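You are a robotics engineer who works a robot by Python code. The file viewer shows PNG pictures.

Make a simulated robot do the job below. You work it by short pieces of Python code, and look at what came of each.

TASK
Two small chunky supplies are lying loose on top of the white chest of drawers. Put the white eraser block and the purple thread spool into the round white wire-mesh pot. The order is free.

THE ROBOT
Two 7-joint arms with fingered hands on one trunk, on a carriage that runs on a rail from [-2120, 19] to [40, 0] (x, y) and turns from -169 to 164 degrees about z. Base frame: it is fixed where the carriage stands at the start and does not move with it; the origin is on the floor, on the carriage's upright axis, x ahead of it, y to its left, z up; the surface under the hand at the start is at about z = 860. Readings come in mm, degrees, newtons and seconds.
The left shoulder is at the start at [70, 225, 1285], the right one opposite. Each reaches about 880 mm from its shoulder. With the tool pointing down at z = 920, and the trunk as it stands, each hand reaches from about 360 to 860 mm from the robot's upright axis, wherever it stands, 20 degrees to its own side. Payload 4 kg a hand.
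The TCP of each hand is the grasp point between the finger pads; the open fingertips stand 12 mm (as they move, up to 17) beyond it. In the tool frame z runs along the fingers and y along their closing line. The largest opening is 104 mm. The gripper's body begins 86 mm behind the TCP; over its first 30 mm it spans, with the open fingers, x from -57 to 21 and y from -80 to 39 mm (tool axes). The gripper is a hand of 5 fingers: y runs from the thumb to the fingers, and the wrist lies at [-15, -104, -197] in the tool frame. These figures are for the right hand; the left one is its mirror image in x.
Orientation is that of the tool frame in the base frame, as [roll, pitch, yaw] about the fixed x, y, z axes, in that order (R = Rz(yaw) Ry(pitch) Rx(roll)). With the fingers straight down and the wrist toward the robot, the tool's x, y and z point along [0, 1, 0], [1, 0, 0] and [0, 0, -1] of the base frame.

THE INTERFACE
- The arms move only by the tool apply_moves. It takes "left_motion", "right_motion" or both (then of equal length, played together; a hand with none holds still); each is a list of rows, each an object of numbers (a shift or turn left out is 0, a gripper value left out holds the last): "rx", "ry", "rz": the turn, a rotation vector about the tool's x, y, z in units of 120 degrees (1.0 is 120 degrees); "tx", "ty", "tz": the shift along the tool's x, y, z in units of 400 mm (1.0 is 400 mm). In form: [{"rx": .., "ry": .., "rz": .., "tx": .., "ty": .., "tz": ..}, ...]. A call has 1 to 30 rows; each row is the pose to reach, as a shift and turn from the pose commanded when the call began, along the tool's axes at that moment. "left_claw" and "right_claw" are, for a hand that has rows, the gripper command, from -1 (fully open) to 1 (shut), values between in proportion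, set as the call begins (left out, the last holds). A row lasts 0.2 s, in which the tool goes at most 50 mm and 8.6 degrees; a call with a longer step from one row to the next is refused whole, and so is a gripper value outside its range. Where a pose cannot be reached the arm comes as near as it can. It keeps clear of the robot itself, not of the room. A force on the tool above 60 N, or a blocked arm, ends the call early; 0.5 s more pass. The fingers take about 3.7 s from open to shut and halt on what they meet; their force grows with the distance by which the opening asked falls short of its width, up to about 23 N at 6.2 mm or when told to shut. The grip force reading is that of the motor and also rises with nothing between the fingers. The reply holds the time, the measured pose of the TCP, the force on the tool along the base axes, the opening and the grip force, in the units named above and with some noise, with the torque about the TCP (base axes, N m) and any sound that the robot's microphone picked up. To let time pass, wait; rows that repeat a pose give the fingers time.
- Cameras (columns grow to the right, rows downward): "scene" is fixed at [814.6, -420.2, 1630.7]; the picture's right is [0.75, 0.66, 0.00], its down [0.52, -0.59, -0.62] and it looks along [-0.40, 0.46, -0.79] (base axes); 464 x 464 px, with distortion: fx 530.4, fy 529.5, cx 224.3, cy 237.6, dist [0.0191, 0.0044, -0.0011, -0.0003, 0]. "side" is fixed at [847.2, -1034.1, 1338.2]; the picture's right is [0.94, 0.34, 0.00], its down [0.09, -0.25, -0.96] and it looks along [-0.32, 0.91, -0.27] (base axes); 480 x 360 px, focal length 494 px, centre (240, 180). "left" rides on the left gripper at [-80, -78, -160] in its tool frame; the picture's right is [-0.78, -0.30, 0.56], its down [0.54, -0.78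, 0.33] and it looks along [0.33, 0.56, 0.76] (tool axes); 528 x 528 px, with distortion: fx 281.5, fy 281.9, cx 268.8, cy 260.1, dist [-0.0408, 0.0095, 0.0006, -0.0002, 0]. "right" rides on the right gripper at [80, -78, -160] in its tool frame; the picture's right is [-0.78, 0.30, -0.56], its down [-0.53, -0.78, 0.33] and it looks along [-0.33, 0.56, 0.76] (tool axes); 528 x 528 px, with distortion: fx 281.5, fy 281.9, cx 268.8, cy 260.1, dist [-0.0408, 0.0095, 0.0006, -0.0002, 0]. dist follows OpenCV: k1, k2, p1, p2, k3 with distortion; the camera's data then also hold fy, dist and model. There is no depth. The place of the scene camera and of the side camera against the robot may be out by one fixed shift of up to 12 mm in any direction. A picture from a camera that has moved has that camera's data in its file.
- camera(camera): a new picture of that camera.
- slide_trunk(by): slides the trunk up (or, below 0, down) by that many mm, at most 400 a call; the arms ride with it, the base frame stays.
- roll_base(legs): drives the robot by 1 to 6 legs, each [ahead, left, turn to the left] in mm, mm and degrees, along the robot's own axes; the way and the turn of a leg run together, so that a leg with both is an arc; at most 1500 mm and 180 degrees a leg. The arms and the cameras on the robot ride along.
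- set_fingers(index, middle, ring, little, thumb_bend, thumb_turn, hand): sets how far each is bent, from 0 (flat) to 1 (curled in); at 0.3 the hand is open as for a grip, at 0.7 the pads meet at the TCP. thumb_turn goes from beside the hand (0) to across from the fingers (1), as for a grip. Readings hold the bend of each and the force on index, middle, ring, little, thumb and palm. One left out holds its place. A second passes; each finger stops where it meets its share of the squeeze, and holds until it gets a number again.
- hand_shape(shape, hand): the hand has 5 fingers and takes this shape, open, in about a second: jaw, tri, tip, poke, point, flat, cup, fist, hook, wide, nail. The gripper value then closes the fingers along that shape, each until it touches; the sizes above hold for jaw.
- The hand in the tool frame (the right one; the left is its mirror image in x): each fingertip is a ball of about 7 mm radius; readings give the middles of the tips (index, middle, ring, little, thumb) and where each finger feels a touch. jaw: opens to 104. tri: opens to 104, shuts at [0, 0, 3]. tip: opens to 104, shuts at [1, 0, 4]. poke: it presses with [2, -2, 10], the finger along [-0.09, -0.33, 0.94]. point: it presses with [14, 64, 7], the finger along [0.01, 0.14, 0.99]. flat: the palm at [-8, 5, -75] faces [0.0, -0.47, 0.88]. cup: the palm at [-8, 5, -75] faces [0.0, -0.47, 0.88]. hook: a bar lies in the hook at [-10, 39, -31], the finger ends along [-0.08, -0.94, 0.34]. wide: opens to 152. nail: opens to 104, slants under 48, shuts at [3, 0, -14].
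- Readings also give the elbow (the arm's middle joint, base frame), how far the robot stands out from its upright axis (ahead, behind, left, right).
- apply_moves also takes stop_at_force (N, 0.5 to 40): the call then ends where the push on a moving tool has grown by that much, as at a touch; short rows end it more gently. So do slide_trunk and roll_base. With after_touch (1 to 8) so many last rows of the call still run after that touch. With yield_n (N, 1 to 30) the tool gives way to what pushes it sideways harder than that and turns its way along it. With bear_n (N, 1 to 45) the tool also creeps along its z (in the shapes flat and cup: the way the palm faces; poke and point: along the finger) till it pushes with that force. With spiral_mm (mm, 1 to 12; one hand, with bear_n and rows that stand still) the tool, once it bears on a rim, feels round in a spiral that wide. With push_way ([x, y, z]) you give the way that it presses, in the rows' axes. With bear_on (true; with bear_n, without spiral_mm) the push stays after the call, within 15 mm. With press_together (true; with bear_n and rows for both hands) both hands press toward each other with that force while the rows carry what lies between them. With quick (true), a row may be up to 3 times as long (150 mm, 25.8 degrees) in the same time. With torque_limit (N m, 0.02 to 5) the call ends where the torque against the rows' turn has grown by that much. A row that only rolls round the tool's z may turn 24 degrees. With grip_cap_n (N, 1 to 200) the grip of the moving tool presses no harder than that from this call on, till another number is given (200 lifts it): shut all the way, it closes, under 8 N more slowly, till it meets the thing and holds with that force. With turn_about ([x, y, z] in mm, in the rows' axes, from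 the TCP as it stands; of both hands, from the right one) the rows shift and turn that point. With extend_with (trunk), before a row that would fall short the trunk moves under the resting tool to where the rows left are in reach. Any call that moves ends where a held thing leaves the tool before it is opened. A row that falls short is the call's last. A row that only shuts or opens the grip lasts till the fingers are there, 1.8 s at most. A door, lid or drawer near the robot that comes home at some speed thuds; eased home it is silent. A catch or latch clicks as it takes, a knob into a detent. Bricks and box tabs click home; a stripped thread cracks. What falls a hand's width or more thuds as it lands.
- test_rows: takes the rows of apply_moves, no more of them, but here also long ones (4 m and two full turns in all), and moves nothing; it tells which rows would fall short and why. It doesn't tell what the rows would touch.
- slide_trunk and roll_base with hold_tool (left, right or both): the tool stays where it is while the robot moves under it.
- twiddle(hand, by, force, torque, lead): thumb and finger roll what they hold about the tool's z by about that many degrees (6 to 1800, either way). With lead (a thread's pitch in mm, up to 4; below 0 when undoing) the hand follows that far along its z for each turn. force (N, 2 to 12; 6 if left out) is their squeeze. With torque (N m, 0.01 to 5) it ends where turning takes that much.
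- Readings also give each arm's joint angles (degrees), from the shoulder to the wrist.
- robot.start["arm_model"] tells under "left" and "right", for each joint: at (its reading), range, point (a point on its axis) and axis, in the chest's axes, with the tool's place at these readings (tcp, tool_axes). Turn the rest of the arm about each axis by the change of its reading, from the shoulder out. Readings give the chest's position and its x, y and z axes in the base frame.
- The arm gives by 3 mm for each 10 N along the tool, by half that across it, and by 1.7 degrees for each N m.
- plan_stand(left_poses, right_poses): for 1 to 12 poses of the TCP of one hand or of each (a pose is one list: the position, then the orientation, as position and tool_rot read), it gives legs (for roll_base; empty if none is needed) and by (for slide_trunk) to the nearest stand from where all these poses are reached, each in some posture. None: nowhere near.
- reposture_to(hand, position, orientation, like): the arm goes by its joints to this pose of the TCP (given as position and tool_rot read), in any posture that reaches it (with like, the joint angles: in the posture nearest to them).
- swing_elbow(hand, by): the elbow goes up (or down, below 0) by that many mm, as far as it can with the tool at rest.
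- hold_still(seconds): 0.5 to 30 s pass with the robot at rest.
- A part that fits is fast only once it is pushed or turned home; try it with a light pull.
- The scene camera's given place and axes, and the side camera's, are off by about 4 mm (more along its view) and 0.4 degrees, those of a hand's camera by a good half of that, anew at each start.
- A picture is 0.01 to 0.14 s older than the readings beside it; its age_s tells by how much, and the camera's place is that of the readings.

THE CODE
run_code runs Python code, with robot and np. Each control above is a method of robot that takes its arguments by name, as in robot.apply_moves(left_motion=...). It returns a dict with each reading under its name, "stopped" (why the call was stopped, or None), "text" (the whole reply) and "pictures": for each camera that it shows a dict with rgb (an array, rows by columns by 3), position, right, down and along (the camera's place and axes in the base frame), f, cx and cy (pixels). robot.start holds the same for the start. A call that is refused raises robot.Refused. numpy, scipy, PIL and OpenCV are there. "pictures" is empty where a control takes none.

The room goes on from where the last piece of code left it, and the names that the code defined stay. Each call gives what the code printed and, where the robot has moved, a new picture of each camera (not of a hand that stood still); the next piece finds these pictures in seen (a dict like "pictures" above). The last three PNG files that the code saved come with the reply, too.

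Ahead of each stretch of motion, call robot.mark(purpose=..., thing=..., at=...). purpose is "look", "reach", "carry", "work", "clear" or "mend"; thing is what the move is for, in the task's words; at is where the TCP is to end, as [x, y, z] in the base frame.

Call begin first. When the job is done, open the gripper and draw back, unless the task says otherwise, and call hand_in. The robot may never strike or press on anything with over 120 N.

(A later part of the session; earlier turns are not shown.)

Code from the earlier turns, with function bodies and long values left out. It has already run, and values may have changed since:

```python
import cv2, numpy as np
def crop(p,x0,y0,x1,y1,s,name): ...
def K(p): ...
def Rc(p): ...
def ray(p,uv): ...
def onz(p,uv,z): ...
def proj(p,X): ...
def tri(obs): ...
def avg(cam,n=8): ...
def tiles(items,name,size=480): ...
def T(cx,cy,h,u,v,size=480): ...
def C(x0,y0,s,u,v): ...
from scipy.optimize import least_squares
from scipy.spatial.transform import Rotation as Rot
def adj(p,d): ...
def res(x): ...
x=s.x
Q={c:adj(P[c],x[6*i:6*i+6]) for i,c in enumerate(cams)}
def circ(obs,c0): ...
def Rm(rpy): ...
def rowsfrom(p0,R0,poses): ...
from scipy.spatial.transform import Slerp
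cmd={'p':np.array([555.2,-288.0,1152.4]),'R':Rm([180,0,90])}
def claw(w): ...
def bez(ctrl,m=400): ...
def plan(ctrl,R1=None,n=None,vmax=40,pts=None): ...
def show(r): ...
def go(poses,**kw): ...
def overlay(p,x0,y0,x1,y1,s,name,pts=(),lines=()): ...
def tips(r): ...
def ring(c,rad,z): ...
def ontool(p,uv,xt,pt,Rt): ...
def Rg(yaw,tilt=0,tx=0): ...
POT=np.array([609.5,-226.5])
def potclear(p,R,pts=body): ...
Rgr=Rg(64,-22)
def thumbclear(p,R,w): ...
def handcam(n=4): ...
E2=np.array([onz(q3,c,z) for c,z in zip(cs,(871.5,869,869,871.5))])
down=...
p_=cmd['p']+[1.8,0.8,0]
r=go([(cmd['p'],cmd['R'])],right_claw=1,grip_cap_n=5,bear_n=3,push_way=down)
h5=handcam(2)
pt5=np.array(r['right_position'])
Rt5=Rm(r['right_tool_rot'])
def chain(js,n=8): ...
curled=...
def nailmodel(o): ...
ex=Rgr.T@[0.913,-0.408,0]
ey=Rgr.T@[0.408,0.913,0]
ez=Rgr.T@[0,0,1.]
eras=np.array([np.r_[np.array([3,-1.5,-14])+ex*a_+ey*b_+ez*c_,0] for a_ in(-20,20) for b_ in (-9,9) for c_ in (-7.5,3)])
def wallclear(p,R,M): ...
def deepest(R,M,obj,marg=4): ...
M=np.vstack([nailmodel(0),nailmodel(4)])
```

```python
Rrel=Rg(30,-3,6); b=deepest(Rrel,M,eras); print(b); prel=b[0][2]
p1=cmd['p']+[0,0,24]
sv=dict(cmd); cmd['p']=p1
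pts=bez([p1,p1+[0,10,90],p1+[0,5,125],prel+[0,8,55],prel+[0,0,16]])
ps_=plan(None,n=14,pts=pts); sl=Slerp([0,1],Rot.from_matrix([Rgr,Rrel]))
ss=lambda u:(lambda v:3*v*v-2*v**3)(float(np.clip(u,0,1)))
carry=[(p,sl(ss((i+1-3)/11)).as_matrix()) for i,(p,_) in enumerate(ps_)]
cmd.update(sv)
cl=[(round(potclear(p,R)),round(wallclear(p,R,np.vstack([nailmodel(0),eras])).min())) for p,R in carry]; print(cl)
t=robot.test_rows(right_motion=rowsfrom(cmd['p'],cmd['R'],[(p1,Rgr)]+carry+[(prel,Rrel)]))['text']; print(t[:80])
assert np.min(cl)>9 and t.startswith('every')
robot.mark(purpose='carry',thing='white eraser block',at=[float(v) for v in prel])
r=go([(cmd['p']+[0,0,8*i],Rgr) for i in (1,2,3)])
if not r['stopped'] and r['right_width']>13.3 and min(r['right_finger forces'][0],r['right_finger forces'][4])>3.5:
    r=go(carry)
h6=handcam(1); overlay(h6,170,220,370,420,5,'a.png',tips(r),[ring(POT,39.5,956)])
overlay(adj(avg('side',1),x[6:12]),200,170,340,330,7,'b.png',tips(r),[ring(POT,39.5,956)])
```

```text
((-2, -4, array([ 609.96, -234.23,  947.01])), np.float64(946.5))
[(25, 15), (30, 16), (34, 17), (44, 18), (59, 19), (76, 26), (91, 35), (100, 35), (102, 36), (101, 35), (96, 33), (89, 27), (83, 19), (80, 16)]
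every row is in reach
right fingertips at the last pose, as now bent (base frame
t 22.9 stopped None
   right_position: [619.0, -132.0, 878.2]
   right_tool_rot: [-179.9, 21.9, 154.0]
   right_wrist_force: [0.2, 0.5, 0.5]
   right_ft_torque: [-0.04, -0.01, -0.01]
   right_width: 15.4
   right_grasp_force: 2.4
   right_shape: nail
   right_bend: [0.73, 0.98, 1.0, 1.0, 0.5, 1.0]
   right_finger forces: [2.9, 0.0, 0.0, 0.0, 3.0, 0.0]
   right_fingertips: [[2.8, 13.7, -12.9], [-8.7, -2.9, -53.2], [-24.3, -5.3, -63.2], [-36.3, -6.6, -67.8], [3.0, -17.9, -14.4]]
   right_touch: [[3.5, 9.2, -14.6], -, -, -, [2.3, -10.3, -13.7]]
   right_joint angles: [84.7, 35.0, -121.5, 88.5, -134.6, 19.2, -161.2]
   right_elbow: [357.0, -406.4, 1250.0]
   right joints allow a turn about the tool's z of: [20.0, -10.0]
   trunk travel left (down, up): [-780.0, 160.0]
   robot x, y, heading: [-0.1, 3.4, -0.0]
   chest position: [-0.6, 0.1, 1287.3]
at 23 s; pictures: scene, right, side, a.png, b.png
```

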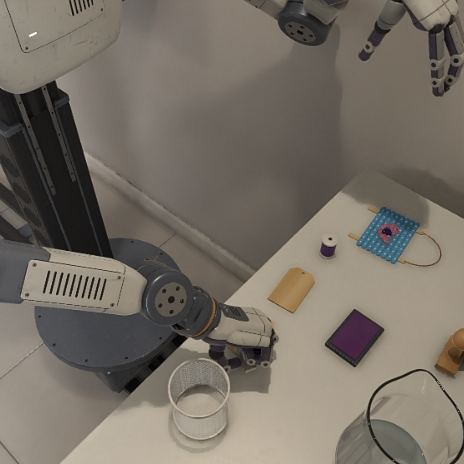

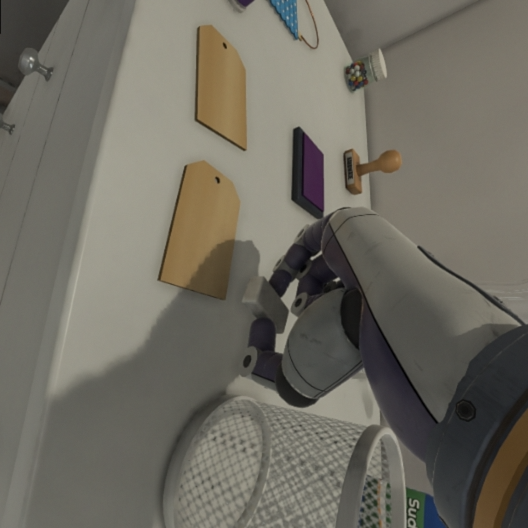

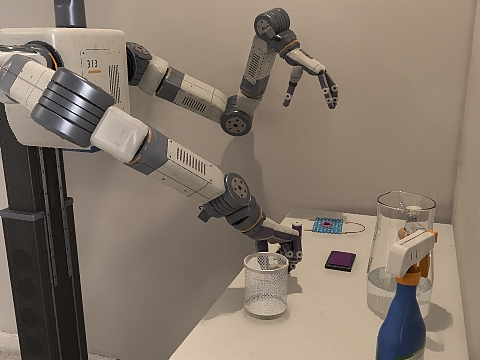

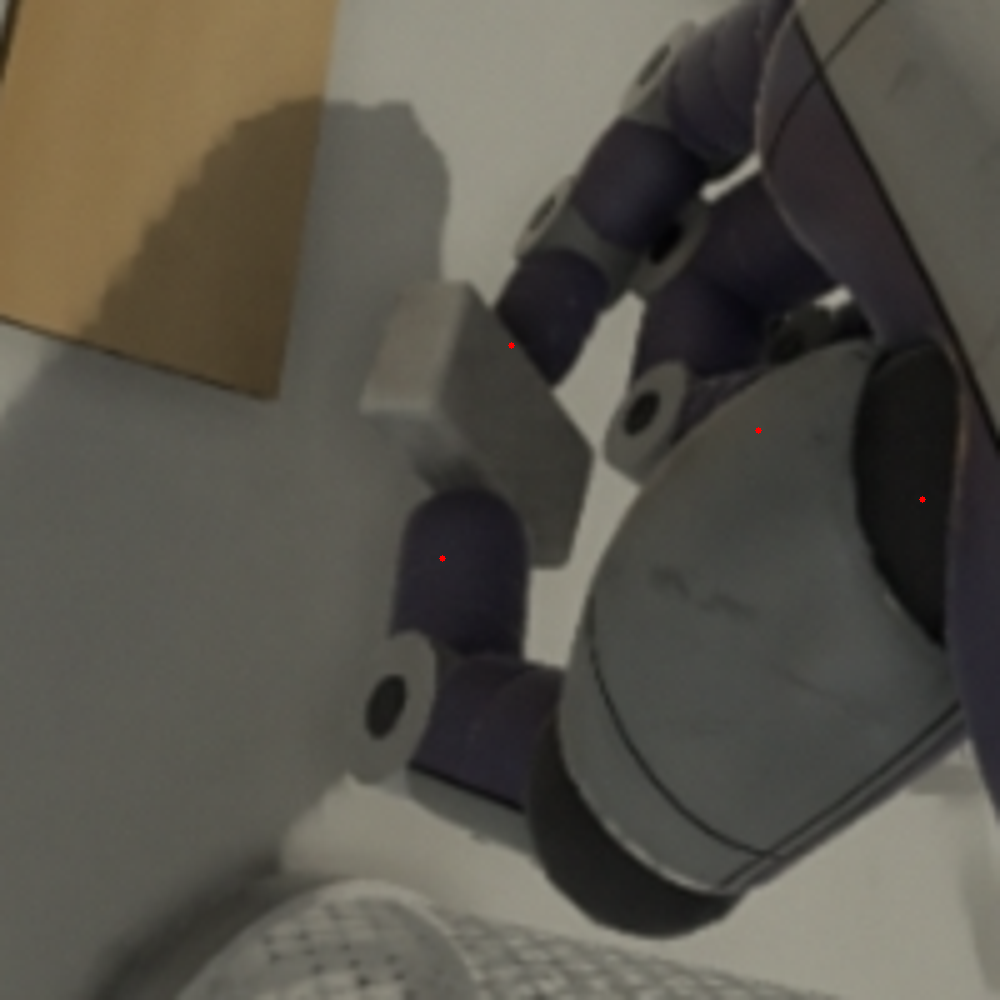

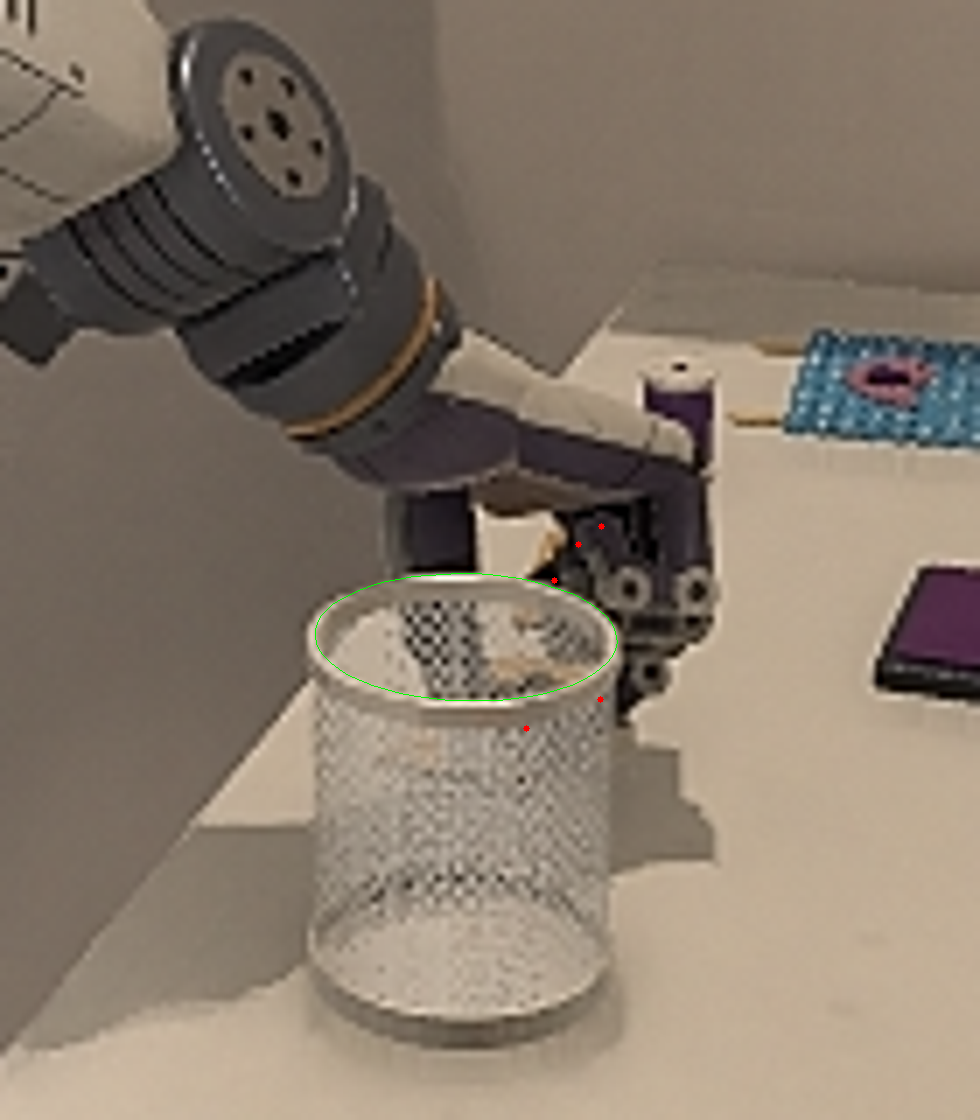

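```python
r=go(carry)
h6=handcam(1); overlay(h6,170,220,370,420,5,'a.png',tips(r),[ring(POT,39.5,956)])
overlay(adj(avg('side',1),x[6:12]),200,170,340,330,7,'b.png',tips(r),[ring(POT,39.5,956)])
```

```text
t 26.1 stopped None
   right_position: [610.0, -233.5, 962.2]
   right_tool_rot: [-173.9, 2.7, 120.4]
   right_wrist_force: [0.1, -0.3, -0.3]
   right_ft_torque: [0.0, -0.02, 0.03]
   right_width: 15.3
   right_grasp_force: 2.3
   right_shape: nail
   right_bend: [0.73, 0.97, 0.99, 1.0, 0.5, 1.0]
   right_finger forces: [3.5, 0.0, 0.0, 0.0, 3.4, 0.1]
   right_fingertips: [[2.7, 14.1, -14.2], [-9.3, -3.0, -53.4], [-25.4, -6.1, -61.3], [-36.7, -7.5, -66.6], [2.1, -16.6, -14.6]]
   right_touch: [[1.4, 8.7, -11.7], -, -, -, [2.9, -10.8, -15.2]]
   right_joint angles: [101.2, 45.2, -126.7, 92.0, -98.1, 32.3, -157.6]
   right_elbow: [320.4, -455.0, 1321.2]
   right joints allow a turn about the tool's z of: [180.0, 0.0]
   trunk travel left (down, up): [-780.0, 160.0]
   robot x, y, heading: [-0.1, 3.4, -0.0]
   chest position: [0.4, -1.0, 1284.8]
at 26 s; pictures: scene, right, side, a.png, b.png
```

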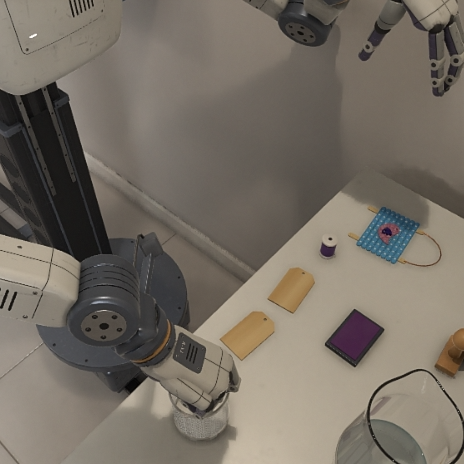

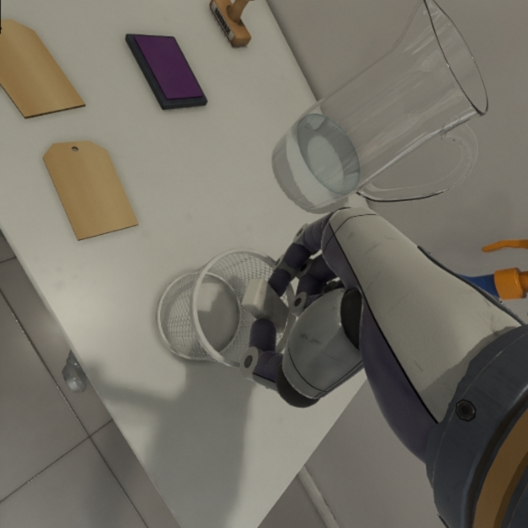

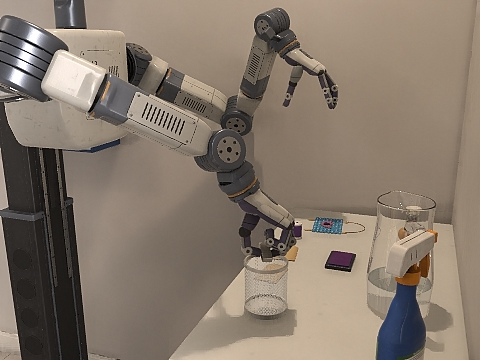

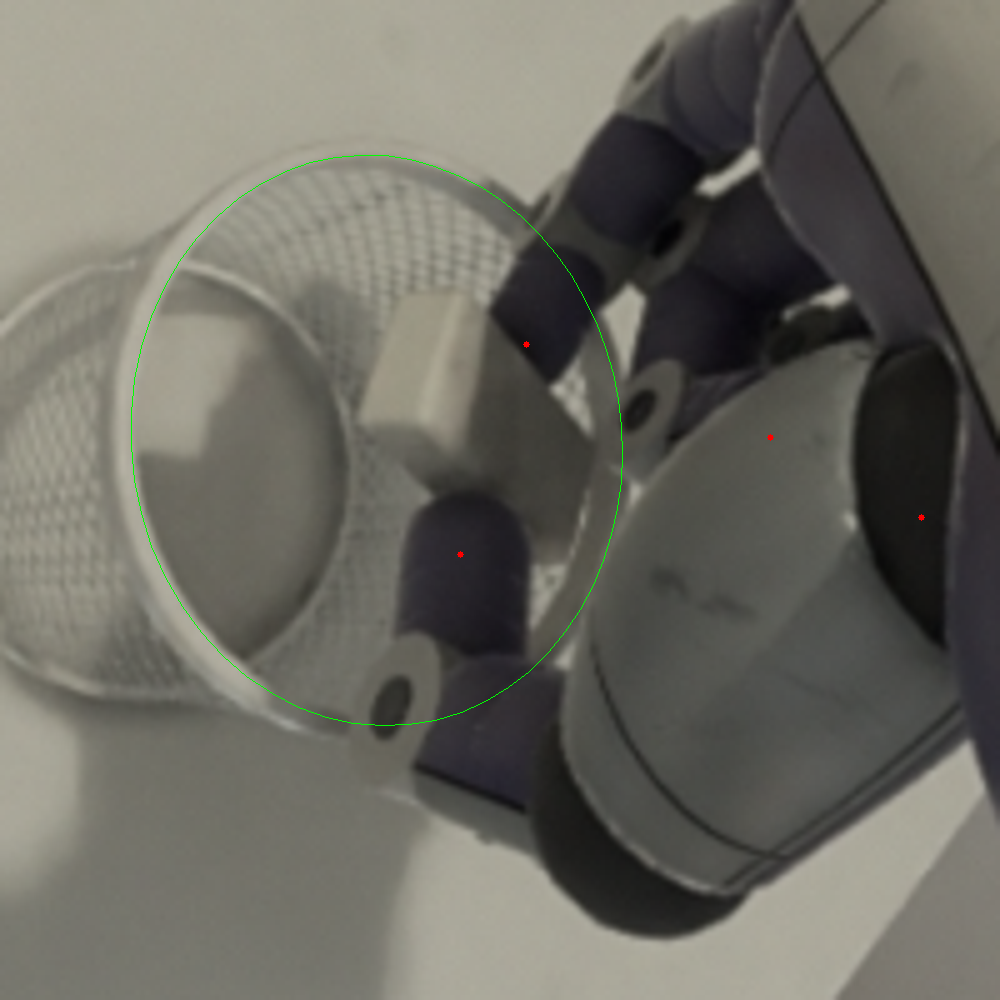

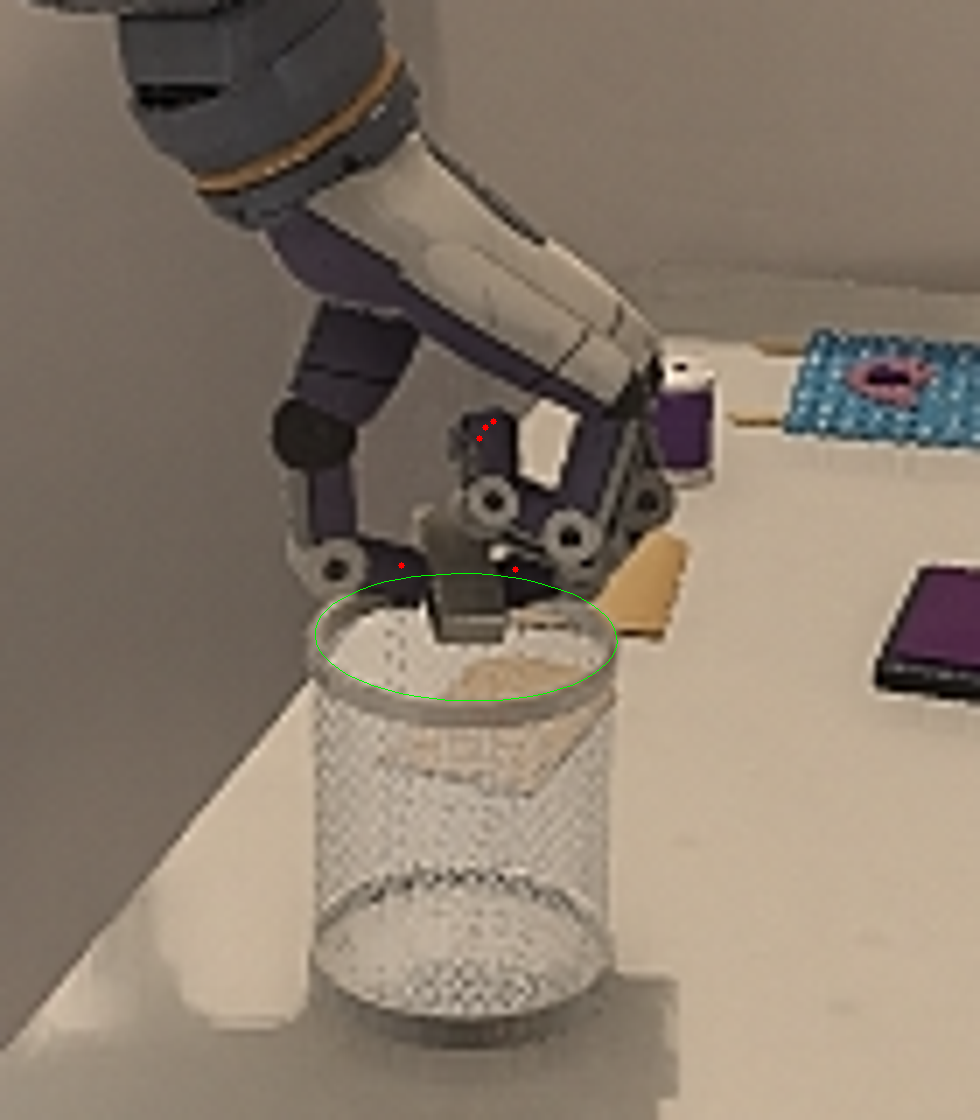

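```python
pe=cmd['p']+[0,0,-15]
r=go(plan([pe],n=4),stop_at_force=3)
robot.mark(purpose='clear',thing='white eraser block',at=[float(v) for v in cmd['p']])
r=go([(cmd['p'],cmd['R'])],right_claw=claw(25))
crop(avg('right',1),140,220,340,420,5,'a.png'); crop(avg('side',2),200,170,340,330,7,'b.png')
```

```text
t 27.2 stopped None
   right_position: [608.5, -233.0, 947.0]
   right_tool_rot: [-173.9, 2.7, 120.4]
   right_wrist_force: [0.1, 0.1, 0.8]
   right_ft_torque: [0.03, 0.02, 0.03]
   right_width: 15.3
   right_grasp_force: 2.7
   right_shape: nail
   right_bend: [0.73, 0.97, 0.99, 1.0, 0.5, 1.0]
   right_finger forces: [4.0, 0.1, 0.0, 0.1, 3.5, 0.0]
   right_fingertips: [[2.7, 14.1, -14.2], [-9.3, -3.0, -53.4], [-25.4, -6.1, -61.3], [-36.7, -7.5, -66.6], [2.1, -16.6, -14.6]]
   right_touch: [[1.9, 8.0, -12.0], -, -, -, [3.3, -11.0, -14.9]]
   right_joint angles: [99.4, 44.7, -126.9, 91.2, -99.8, 30.9, -156.6]
   right_elbow: [321.6, -452.6, 1318.1]
   right joints allow a turn about the tool's z of: [180.0, 0.0]
   trunk travel left (down, up): [-780.0, 160.0]
   robot x, y, heading: [-0.1, 3.4, -0.0]
   chest position: [0.2, -1.1, 1284.9]
t 28.2 stopped None
   right_position: [608.4, -233.2, 946.9]
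   right_tool_rot: [-173.9, 2.9, 120.4]
   right_wrist_force: [-0.2, -0.8, 0.3]
   right_mean force: [-0.37, -0.21, -0.14]
   right_ft_torque: [-0.04, 0.0, 0.0]
   right_width: 23.1
   right_grasp_force: 0.1
   right_shape: nail
   right_bend: [0.72, 0.97, 0.99, 1.0, 0.5, 1.0]
   right_finger forces: [0.3, 0.0, 0.1, 0.1, 0.1, 0.0]
   right_fingertips: [[3.7, 17.4, -14.4], [-9.3, -3.0, -53.4], [-25.4, -6.1, -61.3], [-36.7, -7.5, -66.6], [1.2, -21.1, -13.9]]
   right_touch: [[0.5, 42.4, -15.7], -, -, -, -]
   right_joint angles: [99.4, 44.7, -126.9, 91.2, -99.8, 30.9, -156.6]
   right_elbow: [321.6, -452.6, 1318.1]
   right joints allow a turn about the tool's z of: [180.0, 0.0]
   trunk travel left (down, up): [-780.0, 160.0]
   robot x, y, heading: [-0.1, 3.4, -0.0]
   chest position: [0.1, -1.1, 1284.9]
   heard: thud
at 28 s; pictures: scene, right, side, a.png, b.png
```

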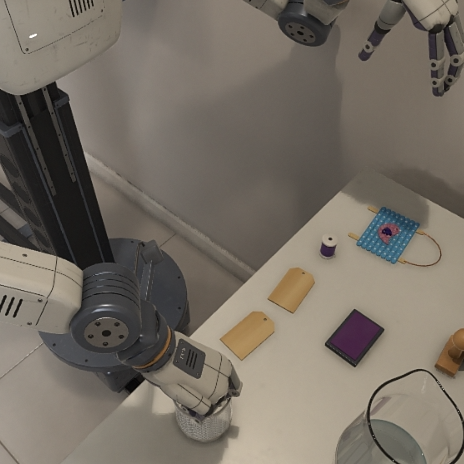

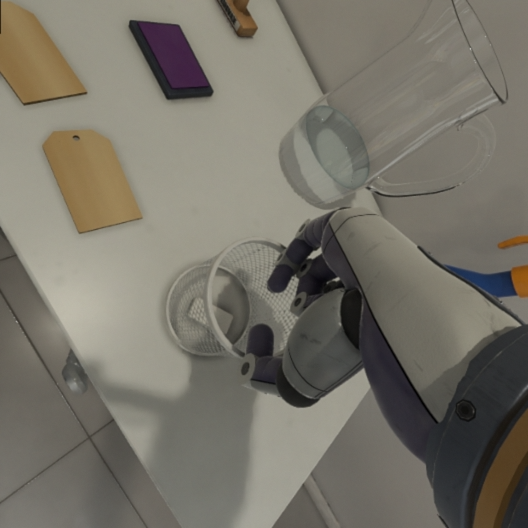

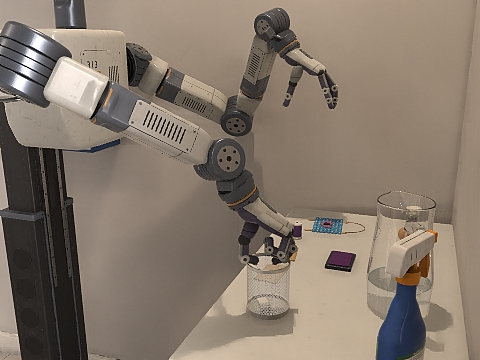

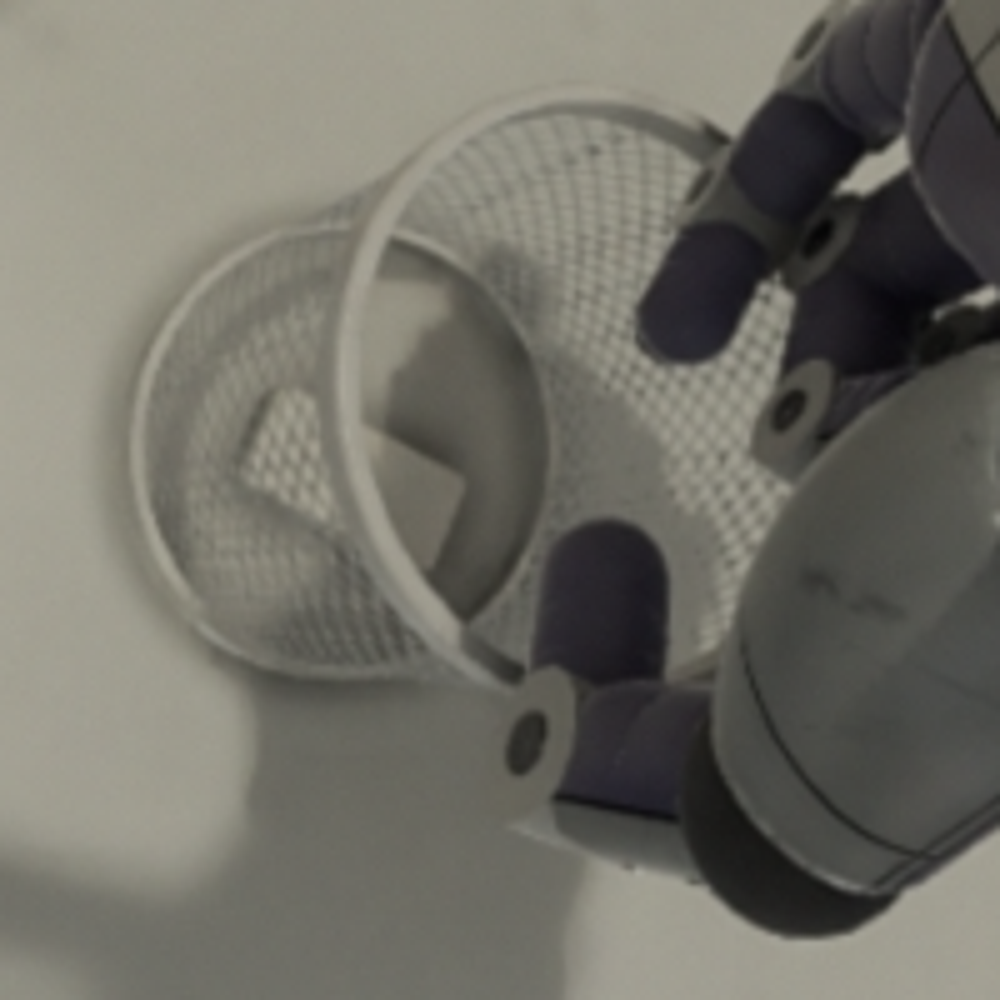

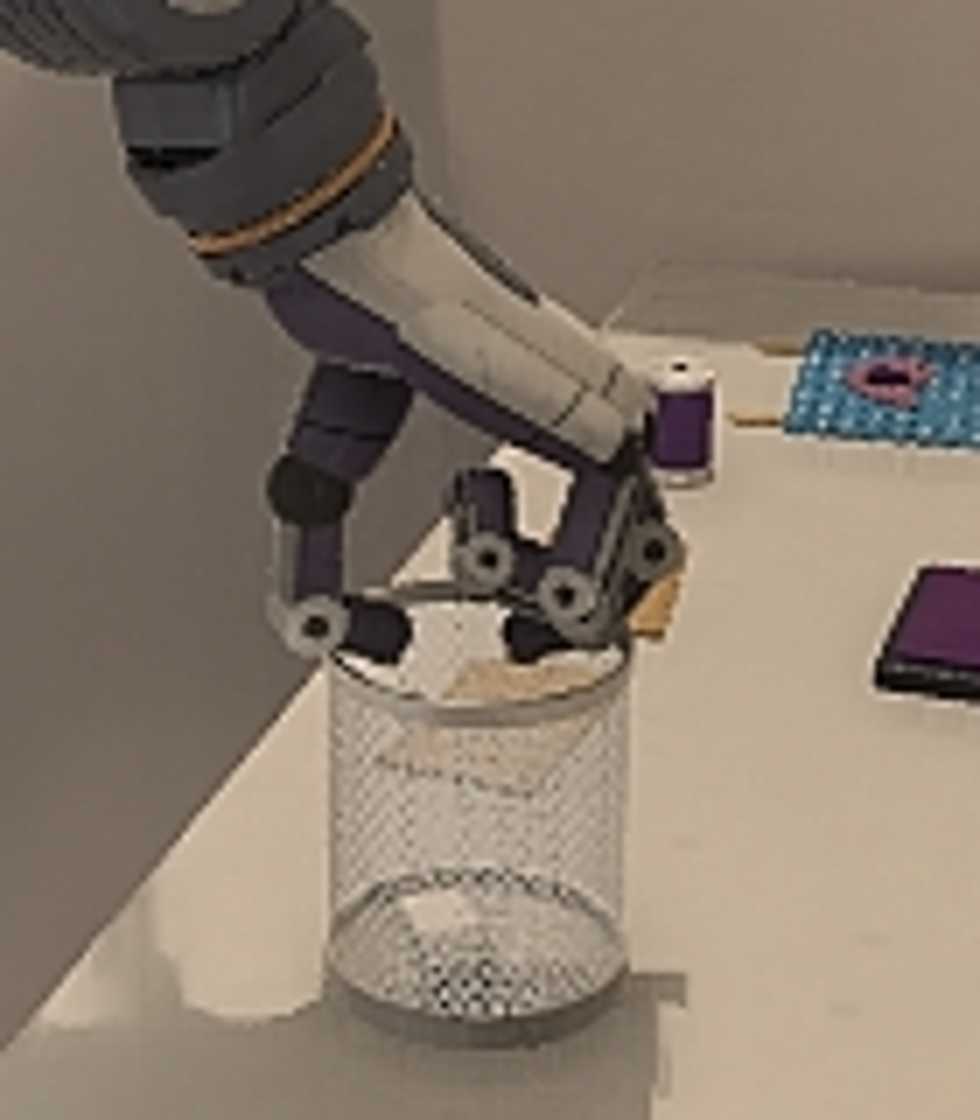

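```python
SP=np.array([582.3,133.0]); Rs=Rg(28,0,0)
pts=bez([cmd['p'],cmd['p']+[-4,-2,70],cmd['p']+[-4,0,90],[SP[0],SP[1]-30,1000],[SP[0],SP[1],938]])
poses=plan(None,Rs,pts=pts,n=16)
t=robot.test_rows(right_motion=rowsfrom(cmd['p'],cmd['R'],poses+[([SP[0],SP[1],894],Rs)]))['text']; print(t[:200]); print([p.round() for p,_ in poses[:6]])
assert t.startswith('every')
robot.mark(purpose='reach',thing='purple thread spool',at=[582.3,133,895])
r=go(poses)
if not r['stopped']:
    r=robot.hand_shape(shape='tri',hand='right'); show(r)
h7=handcam(3); overlay(h7,150,200,350,440,4,'a.png',list(tips(r))+[[582.3,133.5,902]],[ring([582.3,133.5],14.4,902)])
s7=adj(avg('side',3),x[6:12]); overlay(s7,220,160,350,330,6,'b.png',tips(r),[ring(POT,39.5,956)])
c7=adj(avg('scene',3),x[0:6]); overlay(c7,150,340,250,450,8,'c.png',[],[ring([609.95,-228],39.5,954.5)])
```

```text
every row is in reach
right fingertips at the last pose, as now bent (base frame): [[596.0, 144.0, 907.0], [583.0, 124.0, 946.0], [588.0, 108.0, 954.0], [593.0, 97.0, 960.0], [562.0, 125.0, 907.0]]
[array([ 610., -234.,  953.]), array([ 609., -234.,  966.]), array([ 607., -229.,  986.]), array([ 605., -209., 1004.]), array([ 603., -178., 1011.]), array([ 600., -142., 1012.])]
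t 31.7 stopped None
   right_position: [581.4, 132.8, 937.6]
   right_tool_rot: [-179.8, -0.1, 118.0]
   right_wrist_force: [-0.6, -0.3, -0.5]
   right_ft_torque: [0.0, -0.01, 0.01]
   right_width: 24.9
   right_grasp_force: 0.0
   right_shape: nail
   right_bend: [0.71, 0.93, 0.95, 0.96, 0.5, 1.0]
   right_finger forces: [0.0, 0.0, 0.0, 0.1, 0.0, 0.0]
   right_fingertips: [[1.6, 19.4, -13.9], [-9.1, -3.2, -48.3], [-24.9, -7.2, -55.7], [-35.9, -7.5, -61.7], [2.8, -19.6, -15.0]]
   right_joint angles: [89.4, -0.2, -116.3, 77.3, -123.7, 45.0, -108.0]
   right_elbow: [407.2, -205.7, 1271.5]
   right joints allow a turn about the tool's z of: [70.0, -20.0]
   trunk travel left (down, up): [-780.0, 160.0]
   robot x, y, heading: [-0.1, 3.4, -0.0]
   chest position: [0.3, -1.3, 1284.6]
t 32.6 stopped None
   right_position: [581.4, 132.8, 937.9]
   right_tool_rot: [-179.9, 0.0, 118.0]
   right_wrist_force: [-0.2, -0.1, -0.5]
   right_ft_torque: [0.0, 0.03, 0.02]
   right_width: 95.4
   right_grasp_force: 0.1
   right_shape: tri
   right_bend: [0.31, 0.35, 0.95, 0.96, 0.34, 0.97]
   right_finger forces: [0.0, 0.0, 0.0, 0.1, 0.0, 0.0]
   right_fingertips: [[7.8, 58.1, 3.1], [-9.2, 52.9, 4.7], [-24.9, -7.2, -55.7], [-35.9, -7.5, -61.7], [0.6, -58.2, 2.1]]
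   right_joint angles: [89.4, -0.2, -116.3, 77.4, -123.8, 45.1, -107.9]
   right_elbow: [407.2, -205.7, 1271.5]
   trunk travel left (down, up): [-780.0, 160.0]
   robot x, y, heading: [-0.1, 3.4, -0.0]
   chest position: [0.2, -1.1, 1284.6]
at 33 s; pictures: scene, right, side, a.png, b.png, c.png
```

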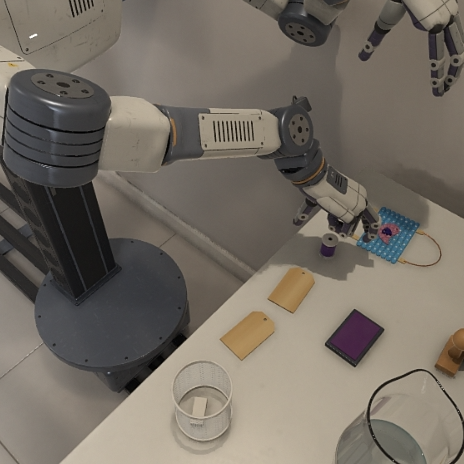

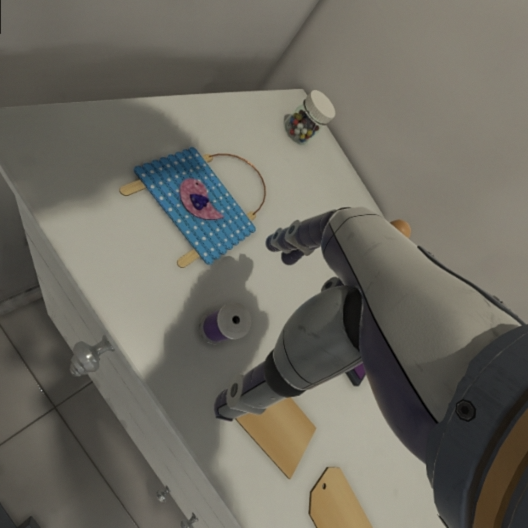

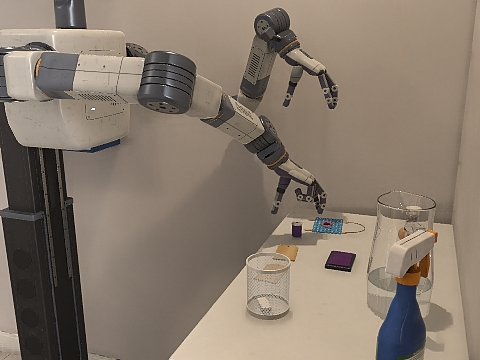

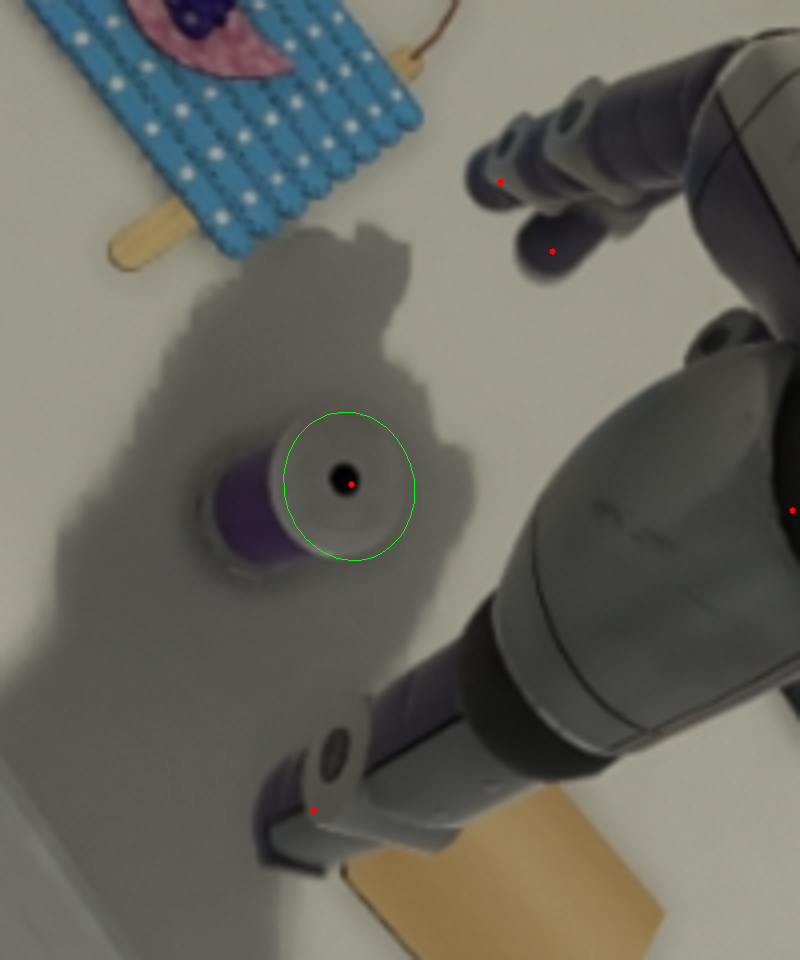

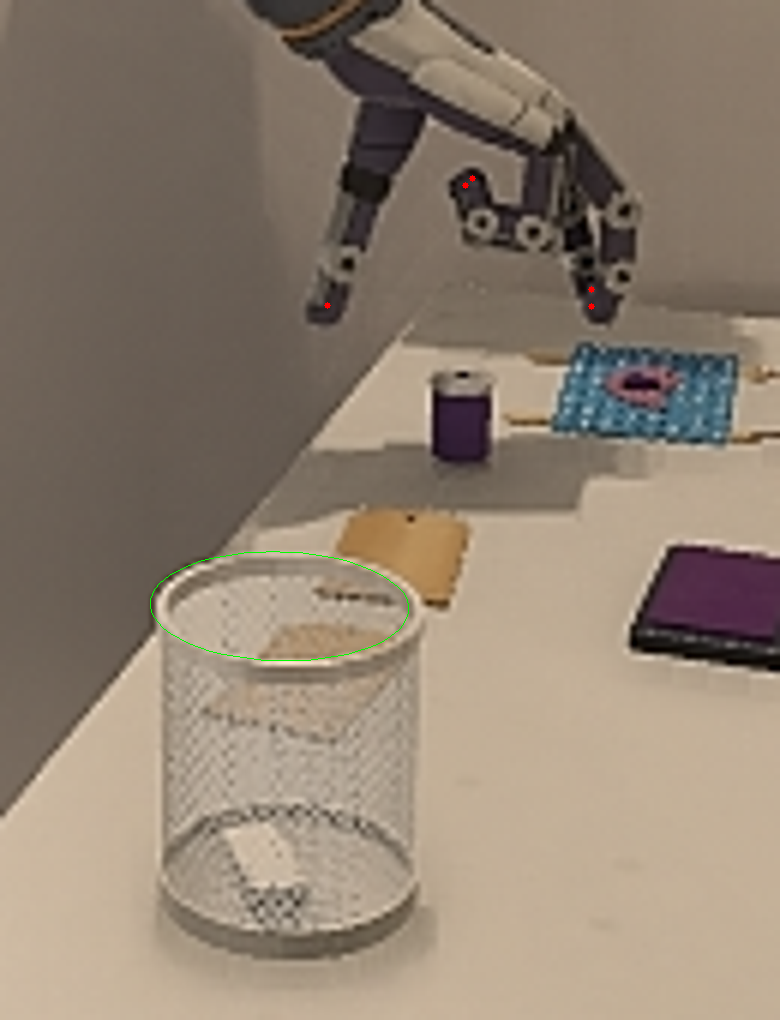

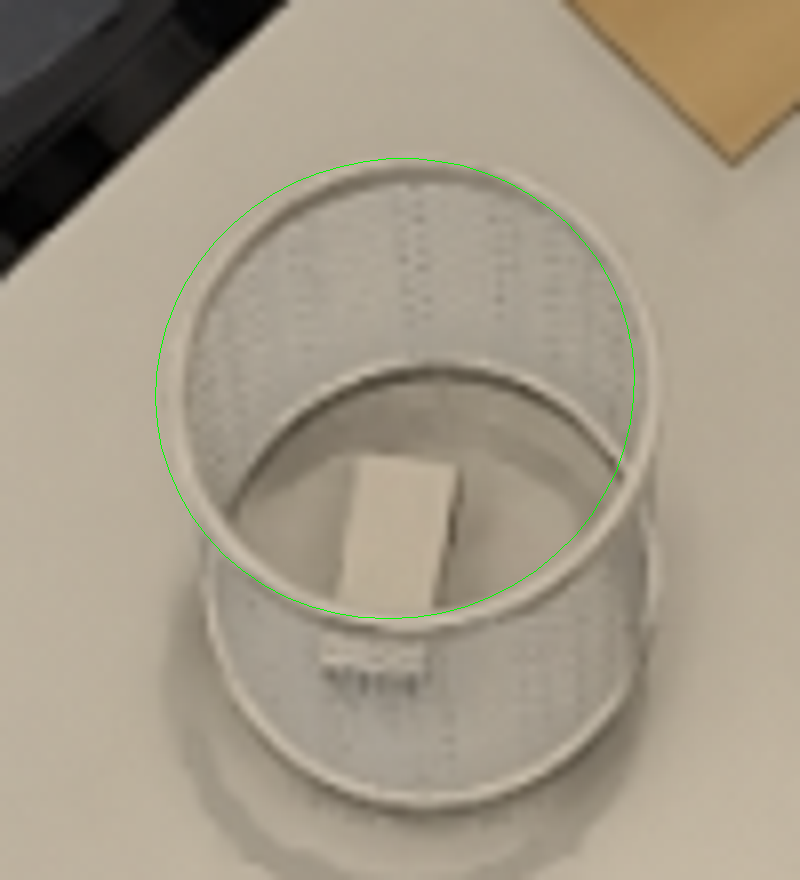

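```python
print(onz(h7,C(150,200,4,344,479),902))
Q['c7']=c7
rr=[onz(c7,C(150,340,8,*a),954.5) for a in [(178,400),(420,163),(654,385),(410,625),(240,555),(590,530),(590,228),(250,232)]]
s_=least_squares(lambda c:[np.linalg.norm(w[:2]-c[:2])-c[2] for w in rr],[612,-226,40]); print(s_.x)
pgr=np.array([583.3,134.5,894.8])
robot.mark(purpose='reach',thing='purple thread spool',at=[float(v) for v in pgr])
r=go(plan([[583.3,134.5,915],pgr],n=8),right_claw=claw(38),grip_cap_n=200)
if not r['stopped']:
    r=go([(cmd['p'],cmd['R'])],right_claw=1,grip_cap_n=6)
h8=handcam(2); overlay(h8,190,240,340,390,7,'a.png',tips(r))
s8=adj(avg('side',3),x[6:12]); overlay(s8,255,170,335,250,12,'b.png',tips(r))
```

```text
[581.62 135.18 902.  ]
[ 612.77 -226.31   39.25]
t 34.8 stopped None
   right_position: [582.3, 134.4, 895.4]
   right_tool_rot: [-179.9, 0.0, 118.0]
   right_wrist_force: [-0.2, 0.1, 0.2]
   right_ft_torque: [-0.03, 0.0, -0.02]
   right_width: 37.6
   right_grasp_force: 0.0
   right_shape: tri
   right_bend: [0.55, 0.55, 0.95, 0.96, 0.55, 1.0]
   right_finger forces: [0.0, 0.0, 0.0, 0.0, 0.0, 0.1]
   right_fingertips: [[9.1, 25.8, 4.8], [-9.0, 25.9, 3.5], [-24.5, -7.4, -54.7], [-37.1, -7.8, -60.8], [0.4, -27.8, 2.6]]
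   right_joint angles: [82.7, -1.2, -115.5, 72.6, -129.0, 44.0, -108.5]
   right_elbow: [405.5, -198.4, 1231.0]
   right joints allow a turn about the tool's z of: [60.0, -20.0]
   trunk travel left (down, up): [-780.0, 160.0]
   robot x, y, heading: [-0.1, 3.4, -0.0]
   chest position: [0.2, -1.0, 1284.9]
t 36.7 stopped None
   right_position: [582.2, 134.4, 895.3]
   right_tool_rot: [-179.9, 0.0, 118.0]
   right_wrist_force: [0.5, -1.4, -1.1]
   right_mean force: [0.17, 0.04, 0.16]
   right_ft_torque: [-0.02, 0.01, 0.04]
   right_width: 12.2
   right_grasp_force: 3.8
   right_shape: tri
   right_bend: [0.67, 0.67, 0.97, 0.98, 0.63, 1.0]
   right_finger forces: [1.7, 1.1, 0.0, 0.0, 2.9, 0.0]
   right_fingertips: [[9.5, 10.3, 3.8], [-8.3, 11.5, 4.0], [-24.8, -6.8, -59.3], [-36.2, -7.5, -65.1], [0.6, -15.9, 3.6]]
   right_touch: [[6.2, 8.8, -1.5], [-6.6, 8.1, 1.7], -, -, [-0.2, -10.9, -3.7]]
   right_joint angles: [82.7, -1.2, -115.6, 72.6, -129.0, 44.0, -108.4]
   right_elbow: [405.5, -198.4, 1231.0]
   right joints allow a turn about the tool's z of: [60.0, -20.0]
   trunk travel left (down, up): [-780.0, 160.0]
   robot x, y, heading: [-0.1, 3.4, -0.0]
   chest position: [0.2, -1.1, 1284.9]
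at 37 s; pictures: scene, right, side, a.png, b.png
```

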